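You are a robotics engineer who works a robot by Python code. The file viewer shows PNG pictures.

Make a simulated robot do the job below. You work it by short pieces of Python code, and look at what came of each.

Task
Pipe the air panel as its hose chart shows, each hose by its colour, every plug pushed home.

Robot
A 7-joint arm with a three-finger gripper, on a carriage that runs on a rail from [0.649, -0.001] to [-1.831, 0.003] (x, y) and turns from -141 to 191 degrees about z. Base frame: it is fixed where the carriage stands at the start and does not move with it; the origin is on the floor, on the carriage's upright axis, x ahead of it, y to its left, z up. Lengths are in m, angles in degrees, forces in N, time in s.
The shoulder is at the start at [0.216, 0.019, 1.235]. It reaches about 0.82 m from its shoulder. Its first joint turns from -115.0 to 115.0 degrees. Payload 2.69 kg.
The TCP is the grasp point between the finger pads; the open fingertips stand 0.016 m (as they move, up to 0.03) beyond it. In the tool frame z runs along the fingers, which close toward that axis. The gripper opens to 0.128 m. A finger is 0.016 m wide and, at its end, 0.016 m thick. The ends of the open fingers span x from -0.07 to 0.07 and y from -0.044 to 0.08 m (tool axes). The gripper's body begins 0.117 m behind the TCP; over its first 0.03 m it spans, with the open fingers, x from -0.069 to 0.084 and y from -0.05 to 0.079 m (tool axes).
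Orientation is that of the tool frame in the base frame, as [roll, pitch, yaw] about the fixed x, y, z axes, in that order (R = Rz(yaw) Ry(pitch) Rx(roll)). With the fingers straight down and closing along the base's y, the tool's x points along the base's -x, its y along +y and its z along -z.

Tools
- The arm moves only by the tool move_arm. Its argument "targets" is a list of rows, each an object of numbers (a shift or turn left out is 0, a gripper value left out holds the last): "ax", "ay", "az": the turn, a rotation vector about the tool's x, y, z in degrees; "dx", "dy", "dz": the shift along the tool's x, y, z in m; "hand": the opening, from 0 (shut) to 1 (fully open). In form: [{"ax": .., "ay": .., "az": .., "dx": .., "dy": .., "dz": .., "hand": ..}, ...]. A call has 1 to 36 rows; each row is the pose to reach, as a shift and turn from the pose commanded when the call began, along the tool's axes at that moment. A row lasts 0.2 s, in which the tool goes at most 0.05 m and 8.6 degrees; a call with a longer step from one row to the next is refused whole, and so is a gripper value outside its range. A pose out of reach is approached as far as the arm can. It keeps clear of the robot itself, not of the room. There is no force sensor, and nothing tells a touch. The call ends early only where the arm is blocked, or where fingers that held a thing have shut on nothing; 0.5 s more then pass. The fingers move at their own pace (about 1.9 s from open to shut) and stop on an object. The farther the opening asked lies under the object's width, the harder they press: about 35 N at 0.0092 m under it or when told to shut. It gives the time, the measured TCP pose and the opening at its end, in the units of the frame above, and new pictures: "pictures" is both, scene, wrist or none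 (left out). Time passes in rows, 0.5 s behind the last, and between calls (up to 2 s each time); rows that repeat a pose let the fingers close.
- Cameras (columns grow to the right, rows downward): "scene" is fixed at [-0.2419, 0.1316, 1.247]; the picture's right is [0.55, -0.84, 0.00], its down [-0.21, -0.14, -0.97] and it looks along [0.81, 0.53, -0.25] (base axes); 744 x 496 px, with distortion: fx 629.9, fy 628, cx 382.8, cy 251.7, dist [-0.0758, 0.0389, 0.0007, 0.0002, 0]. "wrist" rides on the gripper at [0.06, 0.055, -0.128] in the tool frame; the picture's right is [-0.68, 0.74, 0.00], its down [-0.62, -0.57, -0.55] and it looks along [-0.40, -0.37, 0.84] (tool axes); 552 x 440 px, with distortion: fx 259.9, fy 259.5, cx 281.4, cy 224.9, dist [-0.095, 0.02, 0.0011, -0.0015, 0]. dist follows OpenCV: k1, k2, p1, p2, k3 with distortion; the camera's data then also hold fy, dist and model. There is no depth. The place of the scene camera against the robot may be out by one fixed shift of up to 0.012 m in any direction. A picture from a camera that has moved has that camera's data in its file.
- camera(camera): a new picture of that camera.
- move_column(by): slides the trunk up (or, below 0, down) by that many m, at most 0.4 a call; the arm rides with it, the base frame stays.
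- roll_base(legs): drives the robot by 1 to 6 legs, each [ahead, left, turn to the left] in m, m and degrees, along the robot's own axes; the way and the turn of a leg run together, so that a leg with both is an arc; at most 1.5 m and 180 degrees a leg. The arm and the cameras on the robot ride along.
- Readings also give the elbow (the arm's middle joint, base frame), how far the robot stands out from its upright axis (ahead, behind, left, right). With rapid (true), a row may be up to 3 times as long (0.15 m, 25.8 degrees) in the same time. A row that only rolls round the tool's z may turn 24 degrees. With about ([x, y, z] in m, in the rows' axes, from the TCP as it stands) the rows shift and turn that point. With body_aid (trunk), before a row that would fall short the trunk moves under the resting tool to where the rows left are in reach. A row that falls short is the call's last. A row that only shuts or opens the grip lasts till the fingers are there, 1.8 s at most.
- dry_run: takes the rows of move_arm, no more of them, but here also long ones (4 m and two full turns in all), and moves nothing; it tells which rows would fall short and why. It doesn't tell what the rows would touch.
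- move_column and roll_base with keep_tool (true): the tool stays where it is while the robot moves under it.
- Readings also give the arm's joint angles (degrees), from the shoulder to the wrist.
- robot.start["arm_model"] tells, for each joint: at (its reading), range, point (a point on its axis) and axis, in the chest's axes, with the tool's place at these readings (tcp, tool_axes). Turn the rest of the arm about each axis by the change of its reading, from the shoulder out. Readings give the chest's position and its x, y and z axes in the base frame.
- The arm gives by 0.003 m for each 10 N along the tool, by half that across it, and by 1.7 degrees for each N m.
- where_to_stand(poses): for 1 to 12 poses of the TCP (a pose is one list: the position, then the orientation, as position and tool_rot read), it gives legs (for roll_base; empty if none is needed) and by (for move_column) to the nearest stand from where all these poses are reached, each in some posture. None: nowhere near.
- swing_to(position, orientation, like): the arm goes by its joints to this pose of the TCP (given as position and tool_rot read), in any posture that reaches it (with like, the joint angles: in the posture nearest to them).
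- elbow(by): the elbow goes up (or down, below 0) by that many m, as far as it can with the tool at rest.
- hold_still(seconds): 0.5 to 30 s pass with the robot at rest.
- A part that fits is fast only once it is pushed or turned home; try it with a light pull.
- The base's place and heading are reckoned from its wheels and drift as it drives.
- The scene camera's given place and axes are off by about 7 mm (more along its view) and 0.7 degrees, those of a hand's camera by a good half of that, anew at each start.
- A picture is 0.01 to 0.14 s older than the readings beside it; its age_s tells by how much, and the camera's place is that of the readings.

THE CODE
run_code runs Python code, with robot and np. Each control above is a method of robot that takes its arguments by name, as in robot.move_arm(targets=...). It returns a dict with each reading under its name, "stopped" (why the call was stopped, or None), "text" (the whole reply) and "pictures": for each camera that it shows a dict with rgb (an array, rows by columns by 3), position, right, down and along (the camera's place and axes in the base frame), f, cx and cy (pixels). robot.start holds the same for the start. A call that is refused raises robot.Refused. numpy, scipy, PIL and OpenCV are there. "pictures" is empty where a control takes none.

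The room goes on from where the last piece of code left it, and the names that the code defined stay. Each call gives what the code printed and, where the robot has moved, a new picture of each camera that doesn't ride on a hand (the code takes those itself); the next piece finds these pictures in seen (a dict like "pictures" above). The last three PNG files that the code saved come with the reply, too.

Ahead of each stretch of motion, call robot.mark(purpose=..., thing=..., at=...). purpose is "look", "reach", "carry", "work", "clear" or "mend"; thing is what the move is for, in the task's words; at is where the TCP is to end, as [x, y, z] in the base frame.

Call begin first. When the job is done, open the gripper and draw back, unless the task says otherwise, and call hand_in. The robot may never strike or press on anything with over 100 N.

Request:
begin()

```text
The code runs in /workdir/runs/start0.
time_s: 0.0
position: [0.591, 0.0317, 1.1692]
tool_rot: [-180.0, 0.0, 179.9]
finger_gap: 0.128
joint angles: [-7.0, 5.0, 23.4, 88.7, -22.9, 80.3, -21.0]
elbow: [0.362, 0.0235, 1.5045]
trunk travel left (down, up): [-0.872, 0.118]
robot x, y, heading: [0.0, 0.0025, -0.1]
stands out: [0.859, 2.041, 0.269, 0.218]
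chest position: [0.0008, 0.0006, 1.2541]
chest axes: [[1.0, 0.0, 0.0], [0.0, 1.0, 0.0], [0.0, 0.0, 1.0]]
at 0 s; pictures: scene
```

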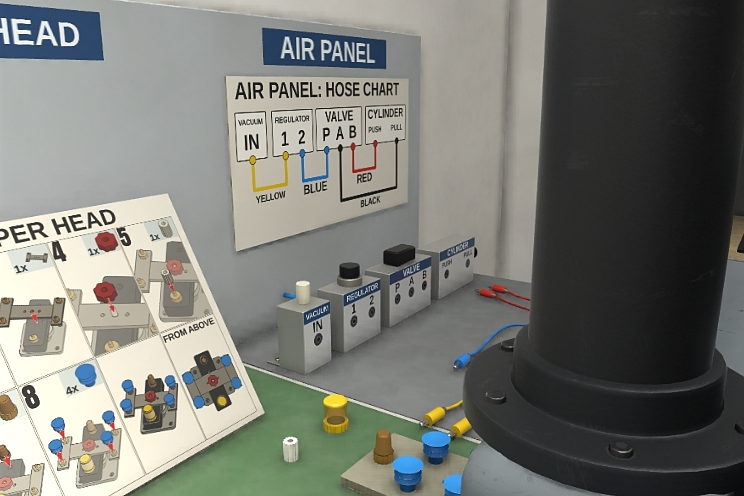

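```python
from PIL import Image
import json
print({k:v for k,v in robot.start.items() if k!='pictures'})
for k,v in robot.start['pictures'].items(): print(k,{a:b for a,b in v.items() if a!='rgb'})
r=robot.camera(camera='wrist')
print(r['text'])
w=r['pictures']['wrist']
print({a:b for a,b in w.items() if a!='rgb'})
Image.fromarray(w['rgb']).resize((1104,880),Image.LANCZOS).save('w.png')
s=robot.start['pictures']['scene']
Image.fromarray(s['rgb']).crop((200,50,550,480)).resize((1050,1290),Image.LANCZOS).save('s.png')
print([x for x in dir(robot) if not x.startswith('_')])
```

```text
{'stopped': None, 'text': 'time_s: 0.0\nposition: [0.591, 0.0317, 1.1692]\ntool_rot: [-180.0, 0.0, 179.9]\nfinger_gap: 0.128\njoint angles: [-7.0, 5.0, 23.4, 88.7, -22.9, 80.3, -21.0]\nelbow: [0.362, 0.0235, 1.5045]\ntrunk travel left (down, up): [-0.872, 0.118]\nrobot x, y, heading: [0.0, 0.0025, -0.1]\nstands out: [0.859, 2.041, 0.269, 0.218]\nchest position: [0.0008, 0.0006, 1.2541]\nchest axes: [[1.0, 0.0, 0.0], [0.0, 1.0, 0.0], [0.0, 0.0, 1.0]]', 'time_s': 0.0, 'position': [0.591, 0.0317, 1.1692], 'tool_rot': [-180.0, 0.0, 179.9], 'finger_gap': 0.128, 'joint angles': [-7.0, 5.0, 23.4, 88.7, -22.9, 80.3, -21.0], 'elbow': [0.362, 0.0235, 1.5045], 'trunk travel left (down, up)': [-0.872, 0.118], 'robot x, y, heading': [0.0, 0.0025, -0.1], 'stands out': [0.859, 2.041, 0.269, 0.218], 'chest position': [0.0008, 0.0006, 1.2541], 'chest axes': [[1.0, 0.0, 0.0], [0.0, 1.0, 0.0], [0.0, 0.0, 1.0]], 'arm_model': {'at': [-6.96, 5.03, 23.38, 88.73, -22.88, 80.31, -20.95], 'range': [[-112.0, 112.0], [-135.0, 135.0], [-18.0, 155.0], [2.0, 147.0], [-164.0, 164.0], [-164.0, 164.0], [-172.0, 172.0]], 'point': [[0.06, 0.0, -0.1], [0.2159, 0.019, -0.02], [0.2159, 0.019, 0.0], [0.362, 0.0239, 0.2497], [0.4442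, 0.0267, 0.2541], [0.591, 0.0316, 0.1945], [0.591, 0.0316, 0.1245]], 'axis': [[0.0, 0.0, -1.0], [0.0, 0.0, -1.0], [-0.0336, 0.9994, 0.0], [-0.0336, 0.9994, 0.0], [0.9259, 0.0312, -0.3764], [0.3097, 0.8087, -0.5001], [0.0, 0.0, -1.0]], 'slides': [False, False, False, False, False, False, False], 'tcp': [0.591, 0.0316, -0.0855], 'tool_axes': [[-1.0, 0.0, 0.0], [0.0, 1.0, 0.0], [0.0, 0.0, -1.0]]}}
scene {'position': array([-0.2419,  0.1316,  1.247 ]), 'right': array([ 0.545 , -0.8384,  0.    ]), 'down': array([-0.2086, -0.1356, -0.9686]), 'along': array([ 0.8121,  0.5279, -0.2488]), 'f': 629.9, 'cx': 382.8, 'cy': 251.7, 'fy': 628.0, 'dist': array([-0.0758,  0.0389,  0.0007,  0.0002,  0.    ]), 'model': 'radial', 'age_s': 0.08}
wrist {'position': array([0.532 , 0.0863, 1.2986]), 'right': array([ 0.6771,  0.7359, -0.0011]), 'down': array([ 0.6161, -0.5661,  0.5476]), 'along': array([ 0.4023, -0.3715, -0.8367]), 'f': 259.9, 'cx': 281.4, 'cy': 224.9, 'fy': 259.5, 'dist': array([-0.095 ,  0.02  ,  0.0011, -0.0015,  0.    ]), 'model': 'radial', 'age_s': 0.026}
taken
{'position': array([0.532 , 0.0863, 1.2986]), 'right': array([ 0.6771,  0.7359, -0.0011]), 'down': array([ 0.6161, -0.5661,  0.5476]), 'along': array([ 0.4023, -0.3715, -0.8367]), 'f': 259.9, 'cx': 281.4, 'cy': 224.9, 'fy': 259.5, 'dist': array([-0.095 ,  0.02  ,  0.0011, -0.0015,  0.    ]), 'model': 'radial', 'age_s': 0.026}
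['Refused', 'start']
at 0 s; pictures: w.png, s.png
```

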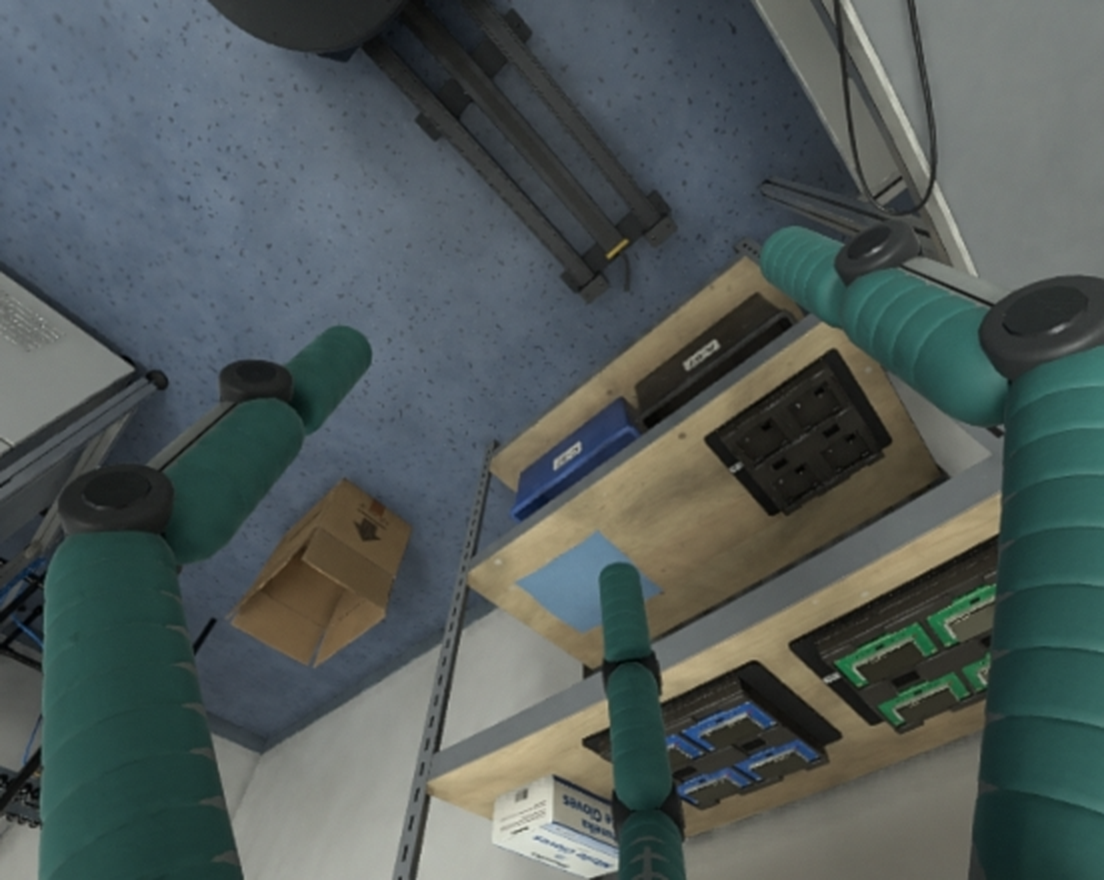

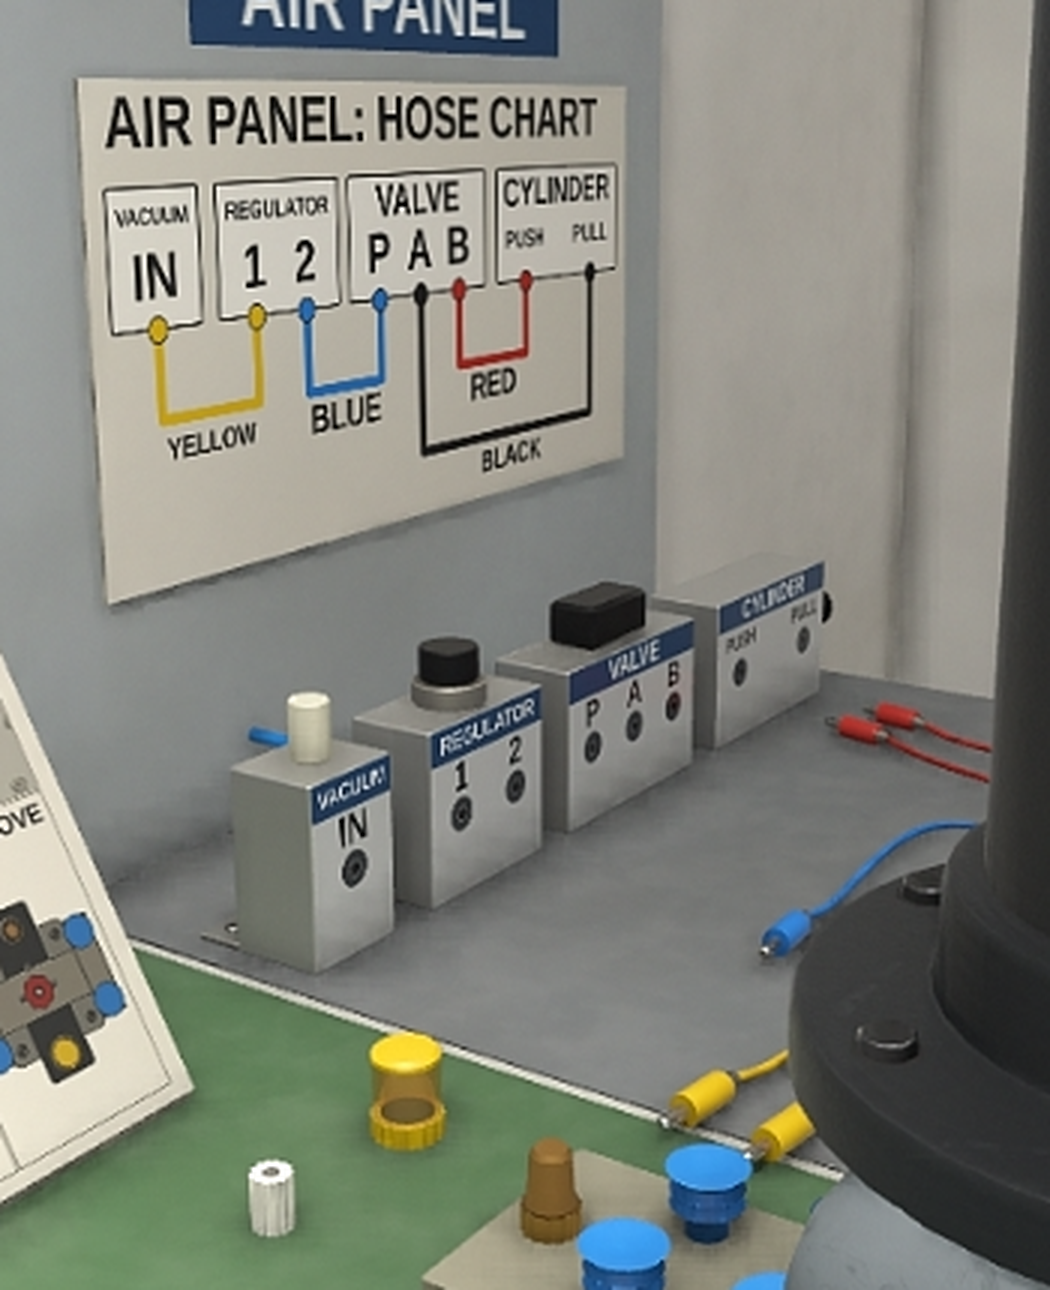

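```python
import cv2
from scipy.spatial.transform import Rotation as Rot
np.set_printoptions(precision=4,suppress=True)
def K(c): return np.array([[c['f'],0,c['cx']],[0,c['fy'],c['cy']],[0,0,1.]])
def RC(c): return np.array([c['right'],c['down'],c['along']]).T
def ray(c,u,v):
    p=cv2.undistortPointsIter(np.array([[[u,v]]],float),K(c),np.array(c['dist']),None,None,(3,100,1e-9))[0,0]
    d=RC(c)@np.array([p[0],p[1],1]); return d/np.linalg.norm(d)
def hit(c,u,v,val,ax=2):
    d=ray(c,u,v); o=np.array(c['position']); return o+d*(val-o[ax])/d[ax]
def proj(c,P):
    P=np.atleast_2d(np.array(P,float)); q=(P-c['position'])@RC(c)
    return cv2.projectPoints(q,np.zeros(3),np.zeros(3),K(c),np.array(c['dist']))[0][:,0]
w0=w; s0=s
for n,(u,v) in dict(leg=(765,188),shelf1=(740,243),shelf2=(495,445),rail1=(590,295),rail2=(665,235),cart=(157,380)).items():
    print(n,hit(w,u/2,v/2,0))
for z in (0.7,0.75,0.8,0.85,0.9,0.95):
    print(z,hit(w,830/2,0,z),hit(w,960/2,270/2,z),'| vac',hit(s,305,374,z),'cyl',hit(s,473,281,z),'wall',hit(s,237,347,z),'yel',hit(s,434,416,z),'red',hit(s,486,293,z))
Image.fromarray(w['rgb']).crop((340,0,552,170)).resize((1060,850),Image.LANCZOS).save('w.png')
Image.fromarray(s['rgb']).resize((1488,992),Image.LANCZOS).save('s.png')
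```

```text
leg [0.9394 0.3462 0.    ]
shelf1 [1.0057 0.232  0.    ]
shelf2 [ 1.0075 -0.6271  0.    ]
rail1 [ 0.8594 -0.1237  0.    ]
rail2 [0.8696 0.1059 0.    ]
cart [ 0.1851 -1.1885  0.    ]
0.7 [0.6193 0.3443 0.7   ] [0.9507 0.341  0.7   ] | vac [0.6368 0.8874 0.7   ] cyl [1.3961 0.8782 0.7   ] wall [0.6594 1.1004 0.7   ] yel [0.6292 0.592  0.7   ] red [1.3116 0.7988 0.7   ]
0.75 [0.612  0.3228 0.75  ] [0.9157 0.3197 0.75  ] | vac [0.5565 0.8183 0.75  ] cyl [1.2464 0.8099 0.75  ] wall [0.577  1.0119 0.75  ] yel [0.5496 0.5499 0.75  ] red [1.1696 0.7378 0.75  ]
0.8 [0.6047 0.3012 0.8   ] [0.8807 0.2984 0.8   ] | vac [0.4762 0.7492 0.8   ] cyl [1.0966 0.7417 0.8   ] wall [0.4947 0.9233 0.8   ] yel [0.47   0.5078 0.8   ] red [1.0276 0.6768 0.8   ]
0.85 [0.5974 0.2797 0.85  ] [0.8458 0.2772 0.85  ] | vac [0.3958 0.6802 0.85  ] cyl [0.9469 0.6734 0.85  ] wall [0.4123 0.8348 0.85  ] yel [0.3903 0.4658 0.85  ] red [0.8856 0.6158 0.85  ]
0.9 [0.5901 0.2581 0.9   ] [0.8108 0.2559 0.9   ] | vac [0.3155 0.6111 0.9   ] cyl [0.7972 0.6052 0.9   ] wall [0.3299 0.7462 0.9   ] yel [0.3107 0.4237 0.9   ] red [0.7436 0.5549 0.9   ]
0.95 [0.5828 0.2366 0.95  ] [0.7758 0.2346 0.95  ] | vac [0.2352 0.542  0.95  ] cyl [0.6475 0.537  0.95  ] wall [0.2475 0.6576 0.95  ] yel [0.2311 0.3816 0.95  ] red [0.6016 0.4939 0.95  ]
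at 0 s; pictures: w.png, s.png
```

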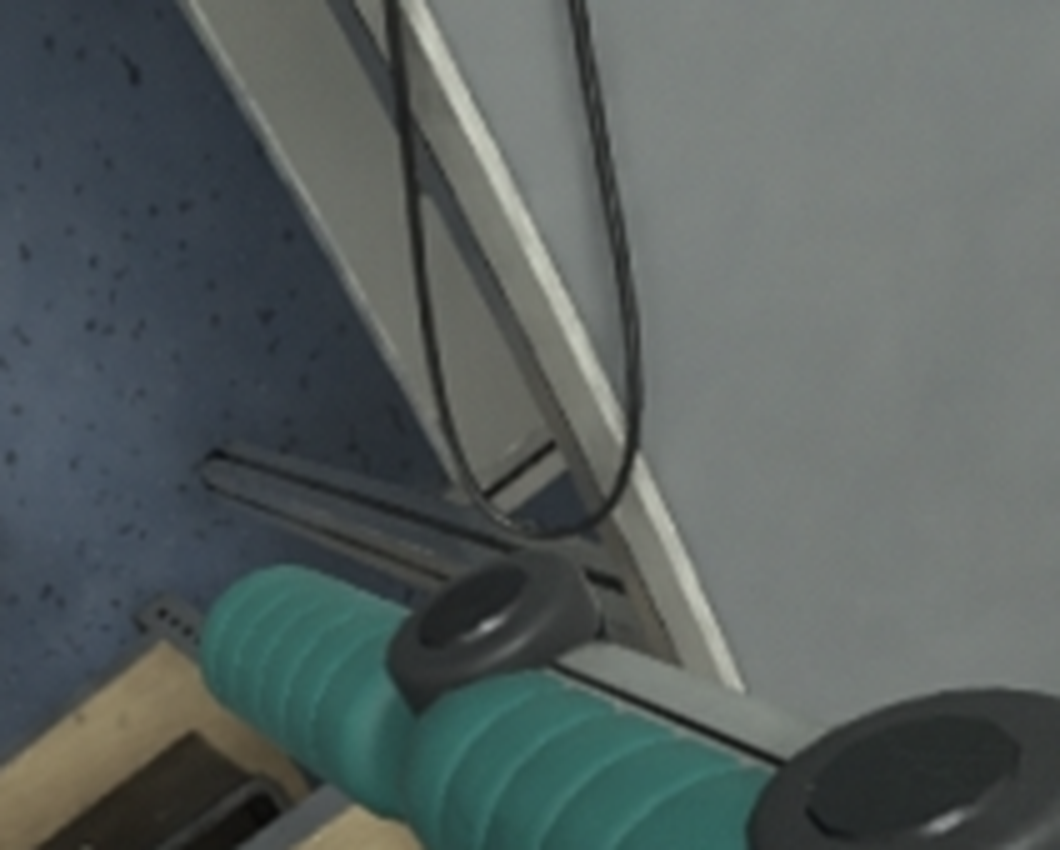

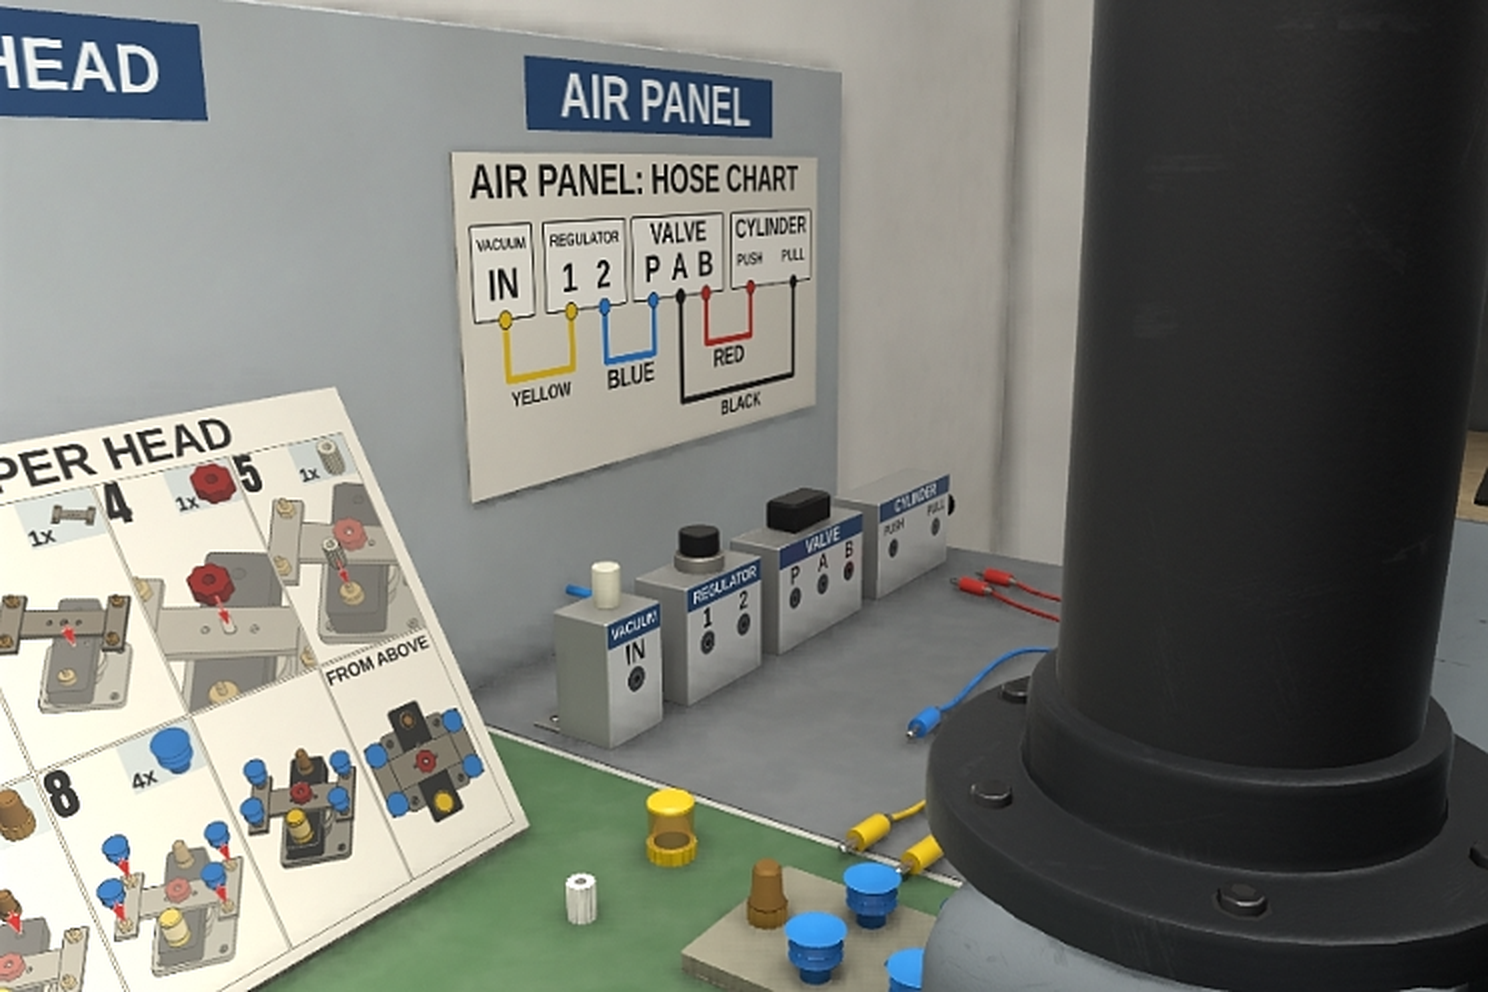

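```python
im=w0['rgb'][0:110,80:350].astype(float)
Image.fromarray((255*(im/255)**0.6).astype(np.uint8)).resize((1350,550),Image.LANCZOS).save('w.png')
for z in (0.1,0.2,0.3):
    print(z,[hit(w0,u/2,v/2,z)[:2] for u,v in [(210,0),(255,38),(310,52),(365,38),(403,3)]])
for z in (0.8,0.85,0.87,0.9): print('right edge',z,hit(s0,476,274,z),hit(s0,529,284,z),'wall right',hit(s0,420,100,hit(s0,237,347,z)[1],1), 'hose',[hit(w0,340+u/5,v/5,z)[:2] for u,v in [(395,0),(440,400),(540,535),(635,400),(578,0)]])
AM=robot.start['arm_model']
def fk(q,chest=None,axes=None,allp=False):
    pts=np.array(AM['point']);ax=np.array(AM['axis']);R=np.eye(3);t=np.zeros(3);P=[]
    for i in range(7):
        P.append(R@pts[i]+t)
        Ri=Rot.from_rotvec(ax[i]/np.linalg.norm(ax[i])*np.radians(q[i]-AM['at'][i])).as_matrix()
        t=t+R@(pts[i]-Ri@pts[i]);R=R@Ri
    p=R@np.array(AM['tcp'])+t;Rt=R@np.array(AM['tool_axes']).T
    P=np.array(P+[p])
    if chest is not None:
        A=np.array(axes).T;P=P@A.T+chest;p=P[-1];Rt=A@Rt
    return (P,Rt) if allp else (p,Rt)
def Rtool(yaw,tilt):
    # yaw: heading of plug tip (deg); tilt from vertical
    a=np.radians(yaw);t=np.radians(tilt);h=np.array([np.cos(a),np.sin(a),0]);up=np.array([0,0,1.])
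    y=h*np.cos(t)+up*np.sin(t);z=h*np.sin(t)-up*np.cos(t)
    return np.array([np.cross(y,z),y,z]).T
def rpy(R): return list(Rot.from_matrix(R).as_euler('xyz',degrees=True))
poses=[[0.40,0.46,0.88]+rpy(Rtool(180,45)),[0.42,0.63,0.93]+rpy(Rtool(90,45)),[0.92,0.63,0.93]+rpy(Rtool(90,45)),[0.88,0.59,0.88]+rpy(Rtool(90,45)),[0.57,0.53,0.88]+rpy(Rtool(195,45))]
print(robot.where_to_stand(poses=[[float(x) for x in p] for p in poses])['text'])
for n,a,b in [('y1',(421,425),(444,411)),('y2',(449,436),(470,422)),('b',(455,368),(469,357)),('r1',(476,290),(494,295))]:
    A=hit(s0,*a,0.858);B=hit(s0,*b,0.858);print(n,A,B,np.linalg.norm(A-B),np.degrees(np.arctan2(*(A-B)[1::-1])))
for n,(u,v) in dict(IN=(318,339.5),r1=(354,321),r2=(372,312),P=(397.5,299),A=(411.5,291.5),B=(424.5,285),push=(446.5,274),pull=(467.5,263)).items(): print(n,hit(s0,u,v,0.678,1))
```

```text
0.1 [array([-0.0814, -0.2467]), array([ 0.0124, -0.238 ]), array([ 0.1026, -0.1811]), array([ 0.1645, -0.0866]), array([0.1799, 0.0085])]
0.2 [array([-0.0302, -0.2189]), array([ 0.0558, -0.2109]), array([ 0.1384, -0.1588]), array([ 0.1951, -0.0721]), array([0.2092, 0.0149])]
0.3 [array([ 0.021 , -0.1911]), array([ 0.0991, -0.1839]), array([ 0.1743, -0.1365]), array([ 0.2258, -0.0577]), array([0.2386, 0.0214])]
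right edge 0.8 [1.1555 0.761  0.8   ] [1.147  0.6186 0.8   ] wall right [1.1447 0.9233 1.2259] hose [array([0.6088, 0.3061]), array([0.7218, 0.2613]), array([0.7882, 0.2695]), array([0.7681, 0.3174]), array([0.6464, 0.3514])]
right edge 0.85 [0.9992 0.6906 0.85  ] [0.9916 0.5641 0.85  ] wall right [0.9896 0.8348 1.2282] hose [array([0.6011, 0.2841]), array([0.7028, 0.2438]), array([0.7625, 0.2511]), array([0.7444, 0.2942]), array([0.6349, 0.3248])]
right edge 0.87 [0.9367 0.6625 0.87  ] [0.9295 0.5424 0.87  ] wall right [0.9276 0.7993 1.2292] hose [array([0.598 , 0.2753]), array([0.6952, 0.2368]), array([0.7522, 0.2438]), array([0.735, 0.285]), array([0.6304, 0.3141])]
right edge 0.9 [0.8429 0.6202 0.9   ] [0.8363 0.5097 0.9   ] wall right [0.8345 0.7462 1.2306] hose [array([0.5934, 0.262 ]), array([0.6837, 0.2262]), array([0.7368, 0.2328]), array([0.7208, 0.2711]), array([0.6235, 0.2982])]
legs: [[0.4516, -0.0007, 0.0], [0.0, 0.0, 30.0]]
by: -0.1
y1 [0.35   0.4617 0.858 ] [0.3954 0.4545 0.858 ] 0.04598401970406611 170.9807934460142
y2 [0.3458 0.4219 0.858 ] [0.3882 0.4152 0.858 ] 0.04291700490897397 171.0848017729164
b [0.5167 0.5003 0.858 ] [0.563  0.5001 0.858 ] 0.04631325371286714 179.79771370206666
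r1 [0.8698 0.631  0.858 ] [0.8597 0.5877 0.858 ] 0.04449352044433243 76.87257873841898
IN [0.4251 0.678  0.8941]
r1 [0.5154 0.678  0.8944]
r2 [0.5662 0.678  0.8941]
P [0.6456 0.678  0.894 ]
A [0.6936 0.678  0.8947]
B [0.7414 0.678  0.8944]
push [0.8302 0.678  0.8939]
pull [0.9258 0.678  0.8944]
at 0 s; pictures: scene, w.png
```

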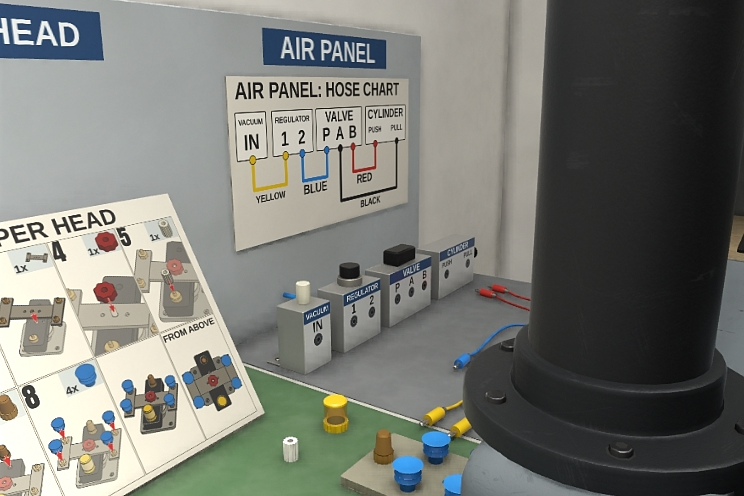

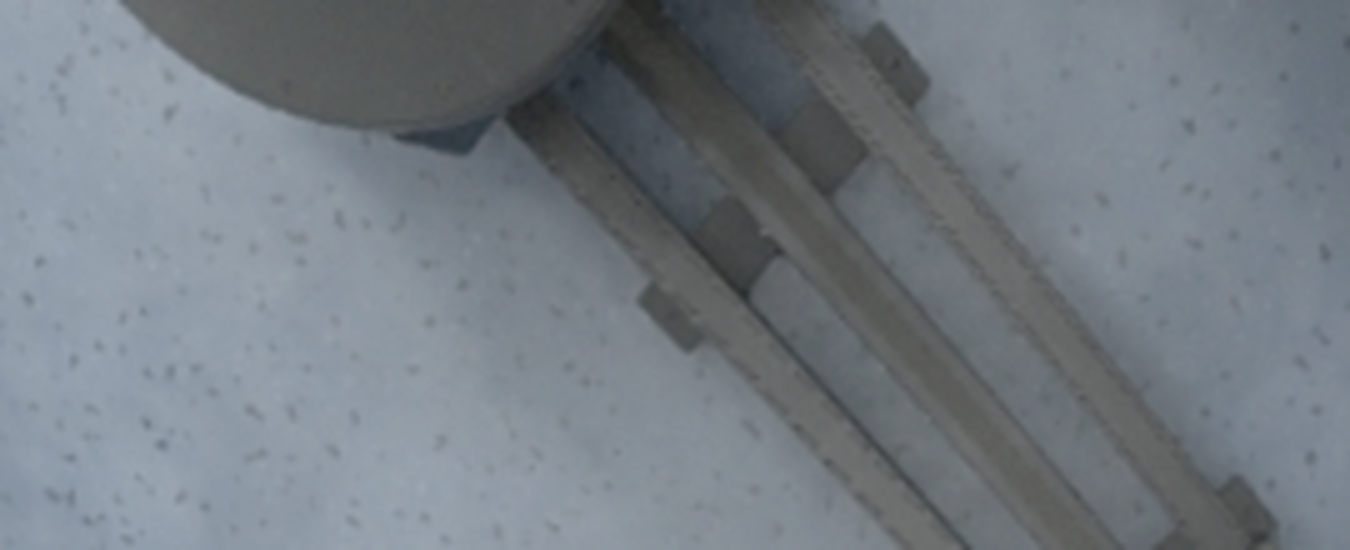

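```python
from scipy.spatial.transform import Slerp
from scipy.ndimage import gaussian_filter1d
import pickle
def Rm(r): return Rot.from_euler('xyz',r['tool_rot'],degrees=True).as_matrix()
S=dict(p=np.array([0.591,0.0317,1.169]),R=Rot.from_euler('xyz',[180,0,179.95],degrees=True).as_matrix(),h=1.0,last=robot.start)
LOG=[]
def plan(wps,v=0.16,w=32,blend=0.10,nmin=2):
    P=[S['p']]+[np.array(x[0],float) for x in wps];Rs=[S['R']]+[x[1] for x in wps];H=[S['h']]
    for x in wps: H.append(x[2] if len(x)>2 and x[2] is not None else H[-1])
    RR=Rot.from_matrix(np.array(Rs));d=[0]
    for i in range(1,len(P)):
        d.append(d[-1]+max(np.linalg.norm(P[i]-P[i-1])/v,np.degrees((RR[i-1].inv()*RR[i]).magnitude())/w,1e-3))
    d=np.array(d);T=d[-1];u=np.linspace(0,T,601)
    PP=np.array([np.interp(u,d,np.array(P)[:,k]) for k in range(3)]).T
    Q=Slerp(d,RR)(np.clip(u,0,T)).as_quat()
    for i in range(1,len(Q)):
        if Q[i]@Q[i-1]<0:Q[i]*=-1
    if len(wps)>1 and blend>0:
        sg=min(blend/T*600,100)
        def sm(A):
            E=np.vstack([2*A[0]-A[:0:-1],A,2*A[-1]-A[-2::-1]]);return gaussian_filter1d(E,sg,axis=0)[600:1201]
        PP=sm(PP);Q=sm(Q)
    HH=np.interp(u,d,H)
    n=int(min(36,max(nmin,np.ceil(T/0.2)+2)))
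    vel=np.minimum(1,np.minimum(np.arange(1,n+1),np.arange(n,0,-1))/3.);s=np.cumsum(vel)/vel.sum()
    idx=np.round(s*600).astype(int)
    return [(PP[i],Rot.from_quat(Q[i]).as_matrix(),HH[i]) for i in idx]
def rows(poses):
    out=[]
    for p,R,h in poses:
        d=S['R'].T@(p-S['p']);a=Rot.from_matrix(S['R'].T@R).as_rotvec(degrees=True)
        out.append(dict(ax=float(a[0]),ay=float(a[1]),az=float(a[2]),dx=float(d[0]),dy=float(d[1]),dz=float(d[2]),hand=float(np.clip(h,0,1))))
    return out
def dry(poses): print(robot.dry_run(targets=rows(poses))['text'])
def run(poses,pics='wrist',**kw):
    r=robot.move_arm(targets=rows(poses),pictures=pics,**kw)
    S['p'],S['R'],S['h']=poses[-1][0].copy(),poses[-1][1].copy(),poses[-1][2];S['last']=r
    e=np.array(r['position'])-S['p'];er=Rot.from_matrix(Rm(r)@S['R'].T).as_rotvec(degrees=True)
    LOG.append(dict(p=S['p'].copy(),R=S['R'].copy(),h=S['h'],r=r))
    print('#%d'%(len(LOG)-1),'t',r['time_s'],'stop',r['stopped'],'pos',r['position'],'err mm',(e*1e3).round(1),'rot',er.round(2),'gap',r['finger_gap'],'q',r['joint angles'],'chest',r['chest position'])
    if r['stopped'] or np.linalg.norm(e)>0.006: print(r['text'])
    return r
def show(c,name='w.png',box=None,k=2,g=1.0):
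    a=c['rgb']
    if g!=1:a=(255*(a/255.)**g).astype(np.uint8)
    im=Image.fromarray(a)
    if box: im=im.crop(box)
    im.resize((int(im.width*k),int(im.height*k)),Image.BICUBIC).save(name)
pl=plan([([0.55,0.30,1.13],Rtool(150,20),0.6)])
print(len(pl));dry(pl)
dry(plan([([0.42,0.42,1.05],Rtool(171,30),0.6)]))
```

```text
12
every row is in reach
every row is in reach
at 0 s; pictures: scene
```

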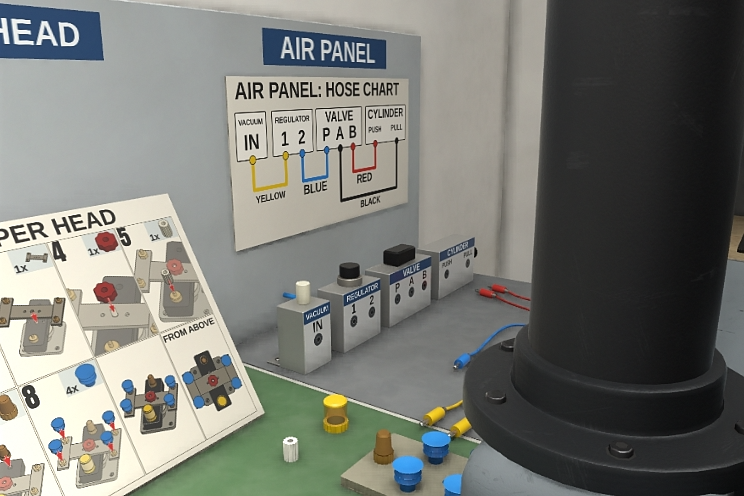

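```python
robot.mark(purpose='reach',thing='yellow hose plug',at=[0.39,0.455,0.875])
r=run(plan([([0.52,0.33,1.11],Rtool(155,25),0.45)]))
show(r['pictures']['wrist'])
```

```text
#0 t 3.1 stop None pos [0.5195, 0.3291, 1.1113] err mm [-0.5 -0.9  1.3] rot [0.13 0.05 0.  ] gap 0.0578 q [-17.4, -11.8, 51.4, 57.5, -12.9, 104.8, -72.9] chest [0.0007, 0.0005, 1.2541]
at 3 s; pictures: scene, w.png
```

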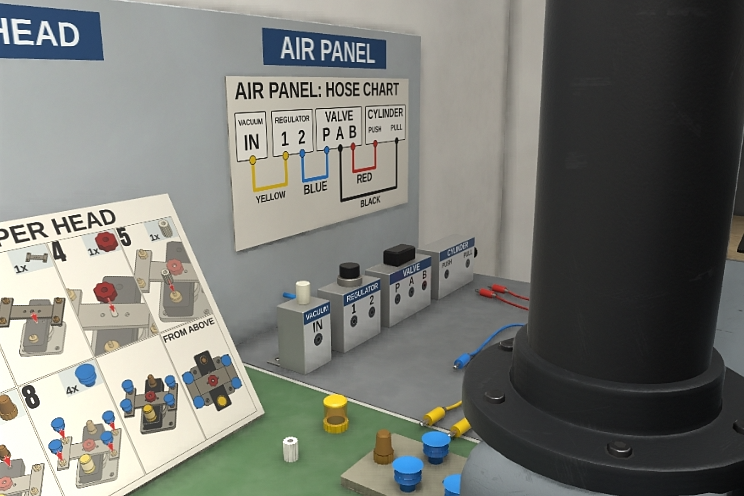

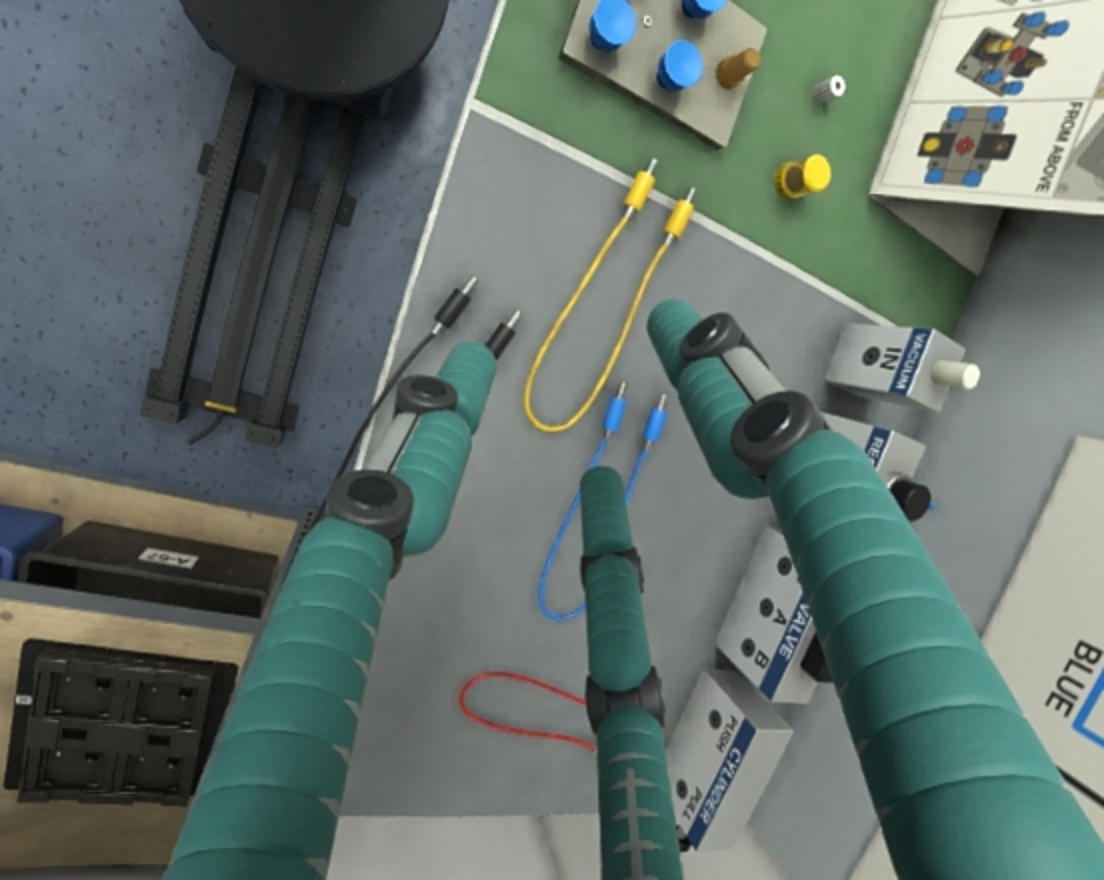

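```python
w1=r['pictures']['wrist'];s1=seen['scene']
print(r['text']);print({a:b for a,b in s1.items() if a!='rgb'})
def tri(obs):
    A=np.zeros((3,3));b=np.zeros(3)
    for c,u,v in obs:
        d=ray(c,u,v);M=np.eye(3)-np.outer(d,d);A+=M;b+=M@c['position']
    X=np.linalg.solve(A,b);return X,[(proj(c,X)[0]-[u,v]).round(1) for c,u,v in obs]
print('IN',tri([(s0,318,339.5),(w1,871/2,355/2)]))
print('P',tri([(s0,397.5,299),(w1,784/2,566/2)]))
print('pull',tri([(s0,467.5,263),(w1,682/2,789/2)]))
print('y1',tri([(s0,434,416),(w1,679/2,218/2)]))
print('b',tri([(s0,462.5,361),(w1,655/2,425/2)]))
Image.fromarray(np.hstack([s0['rgb'][150:,440:],s1['rgb'][150:,440:]])).resize((1520,865),Image.BICUBIC).save('s.png')
show(w1,'w.png',(200,60,420,300),5)
```

```text
time_s: 3.1
position: [0.5195, 0.3291, 1.1113]
tool_rot: [154.9, 0.1, -115.0]
finger_gap: 0.0578
joint angles: [-17.4, -11.8, 51.4, 57.5, -12.9, 104.8, -72.9]
elbow: [0.4243, 0.1674, 1.4036]
joints allow a turn about the tool's z of: [280.0, -100.0]
trunk travel left (down, up): [-0.872, 0.118]
robot x, y, heading: [0.0, 0.0025, -0.1]
stands out: [0.859, 2.041, 0.378, 0.218]
chest position: [0.0007, 0.0005, 1.2541]
chest axes: [[1.0, 0.0, 0.0001], [0.0, 1.0, 0.0001], [-0.0001, -0.0001, 1.0]]
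{'position': array([-0.2419,  0.1316,  1.247 ]), 'right': array([ 0.545 , -0.8384,  0.    ]), 'down': array([-0.2086, -0.1356, -0.9686]), 'along': array([ 0.8121,  0.5279, -0.2488]), 'f': 629.9, 'cx': 382.8, 'cy': 251.7, 'fy': 628.0, 'dist': array([-0.0758,  0.0389,  0.0007,  0.0002,  0.    ]), 'model': 'radial', 'age_s': 0.098}
IN (array([0.4023, 0.6612, 0.9079]), [array([-1. , -1.4]), array([-1.5, -0.2])])
P (array([0.6068, 0.6561, 0.9113]), [array([-1. , -1.3]), array([-1.5, -0.5])])
pull (array([0.8549, 0.6474, 0.918 ]), [array([-1.2, -1.2]), array([-1.6, -0.7])])
y1 (array([0.3631, 0.4555, 0.8688]), [array([-3. , -2.1]), array([-2.8, -0.4])])
b (array([0.5229, 0.4962, 0.8708]), [array([-2.7, -2. ]), array([-2.8, -0.6])])
at 3 s; pictures: s.png, w.png
```

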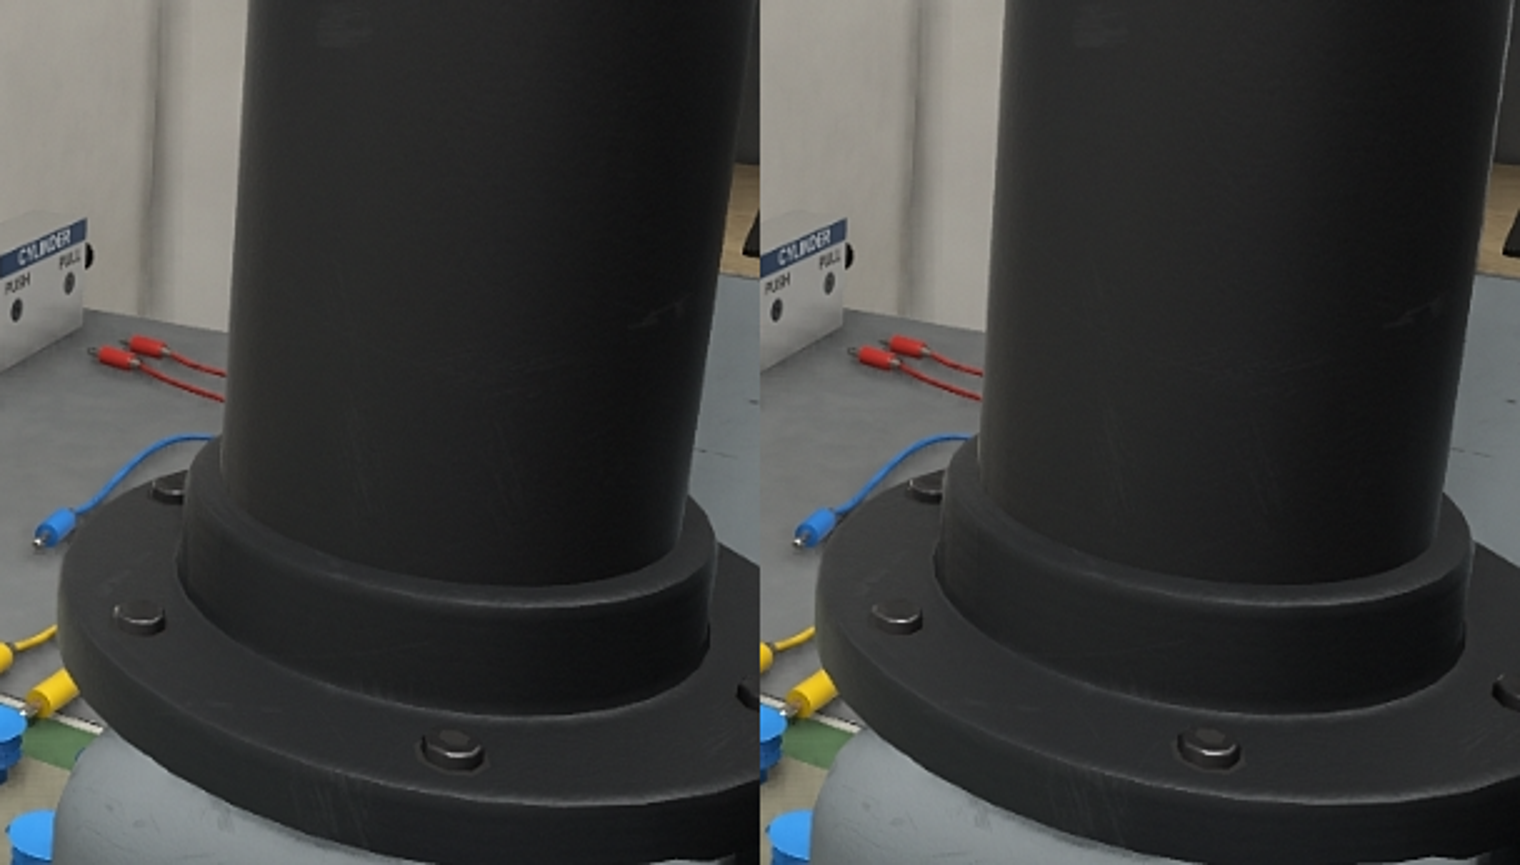

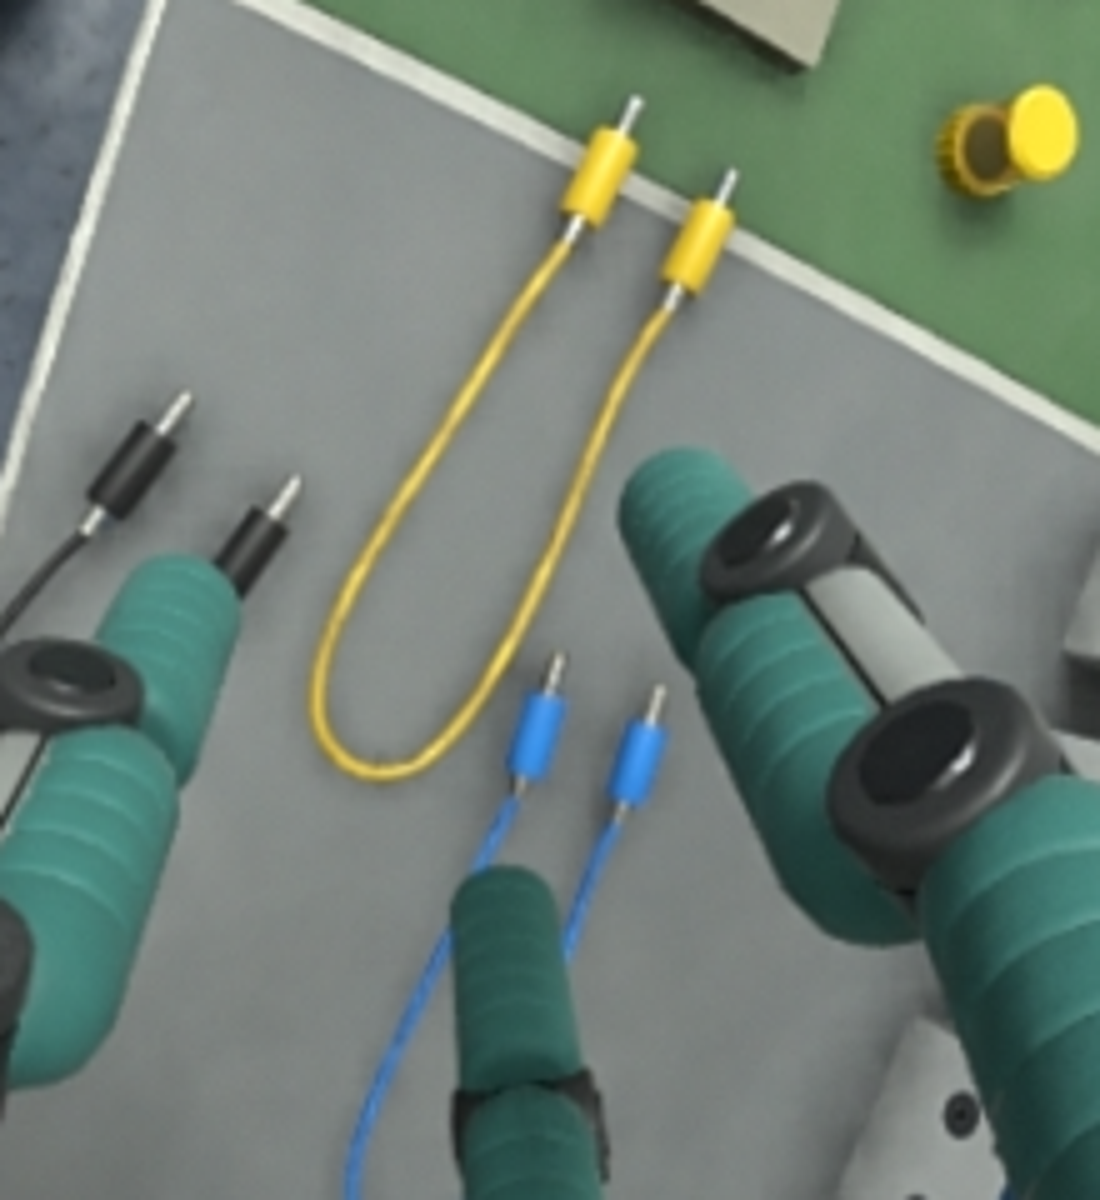

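```python
from PIL import ImageDraw
def ortho(c,O,U,V,ur,vr,res=0.0002,grid=0.01,g=1.0):
    us=np.arange(ur[0],ur[1],res);vs=np.arange(vr[1],vr[0],-res)
    uu,vv=np.meshgrid(us,vs);P=np.array(O)+uu[...,None]*np.array(U)+vv[...,None]*np.array(V)
    q=(P.reshape(-1,3)-c['position'])@RC(c);m=pq(c,q).reshape(*uu.shape,2).astype(np.float32)
    a=cv2.remap(c['rgb'],m[...,0],m[...,1],cv2.INTER_CUBIC)
    if g!=1:a=(255*(a/255.)**g).astype(np.uint8)
    if not grid: return a
    im=Image.fromarray(a);d=ImageDraw.Draw(im,'RGBA')
    for x in np.arange(np.ceil(ur[0]/grid),ur[1]/grid)*grid:
        X=(x-ur[0])/res;d.line([X,0,X,im.height],fill=(255,255,255,60));d.text((X+2,2),'%.0f'%(x*1e3),fill=(255,0,255,255))
    for y in np.arange(np.ceil(vr[0]/grid),vr[1]/grid)*grid:
        Y=(vr[1]-y)/res;d.line([0,Y,im.width,Y],fill=(255,255,255,60));d.text((2,Y+1),'%.0f'%(y*1e3),fill=(255,0,255,255))
    return np.array(im)
def pq(c,q):
    x=q[:,0]/q[:,2];y=q[:,1]/q[:,2];k1,k2,p1,p2,k3=c['dist'];r2=x*x+y*y;f=1+k1*r2+k2*r2*r2
    return np.stack([c['cx']+c['f']*(x*f+2*p1*x*y+p2*(r2+2*x*x)),c['cy']+c['fy']*(y*f+p1*(r2+2*y*y)+2*p2*x*y)],1)
def proj(c,P): return pq(c,(np.atleast_2d(np.array(P,float))-c['position'])@RC(c))
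def mkcam(c,p,R):
    d=dict(c);d['position']=np.array(p);d['right'],d['down'],d['along']=R.T;return d
for c,rr in ((w0,robot.start),(w1,r)):
    Rt=Rm(rr);print(Rt.T@(c['position']-rr['position']));print(Rt.T@RC(c))
Rc0=Rot.from_matrix([Rm(robot.start).T@RC(w0),Rm(r).T@RC(w1)]).mean().as_matrix();tc0=np.array([0.06,0.055,-0.128])
ims=[]
for c in (w0,w1):
    ct=mkcam(c,tc0,Rc0)
    ims.append(np.hstack([ortho(ct,[0,0,0],[np.cos(a),np.sin(a),0],[0,0,1],(0,0.1),(-0.07,0.04)) for a in np.radians([90,-30])]))
Image.fromarray(np.vstack(ims)).save('f.png')
Image.fromarray(ortho(w1,[0,0,0.869],[1,0,0],[0,1,0],(0.25,1.0),(0.2,0.75),0.0006,0.05)).save('o.png')
```

```text
[ 0.0591  0.0545 -0.1294]
[[-0.6758 -0.6171 -0.4029]
 [ 0.7371 -0.565  -0.3708]
 [ 0.0011 -0.5476  0.8367]]
[ 0.0573  0.0541 -0.1274]
[[-0.6763 -0.617  -0.4025]
 [ 0.7367 -0.5653 -0.371 ]
 [ 0.0014 -0.5475  0.8368]]
at 3 s; pictures: f.png, o.png
```

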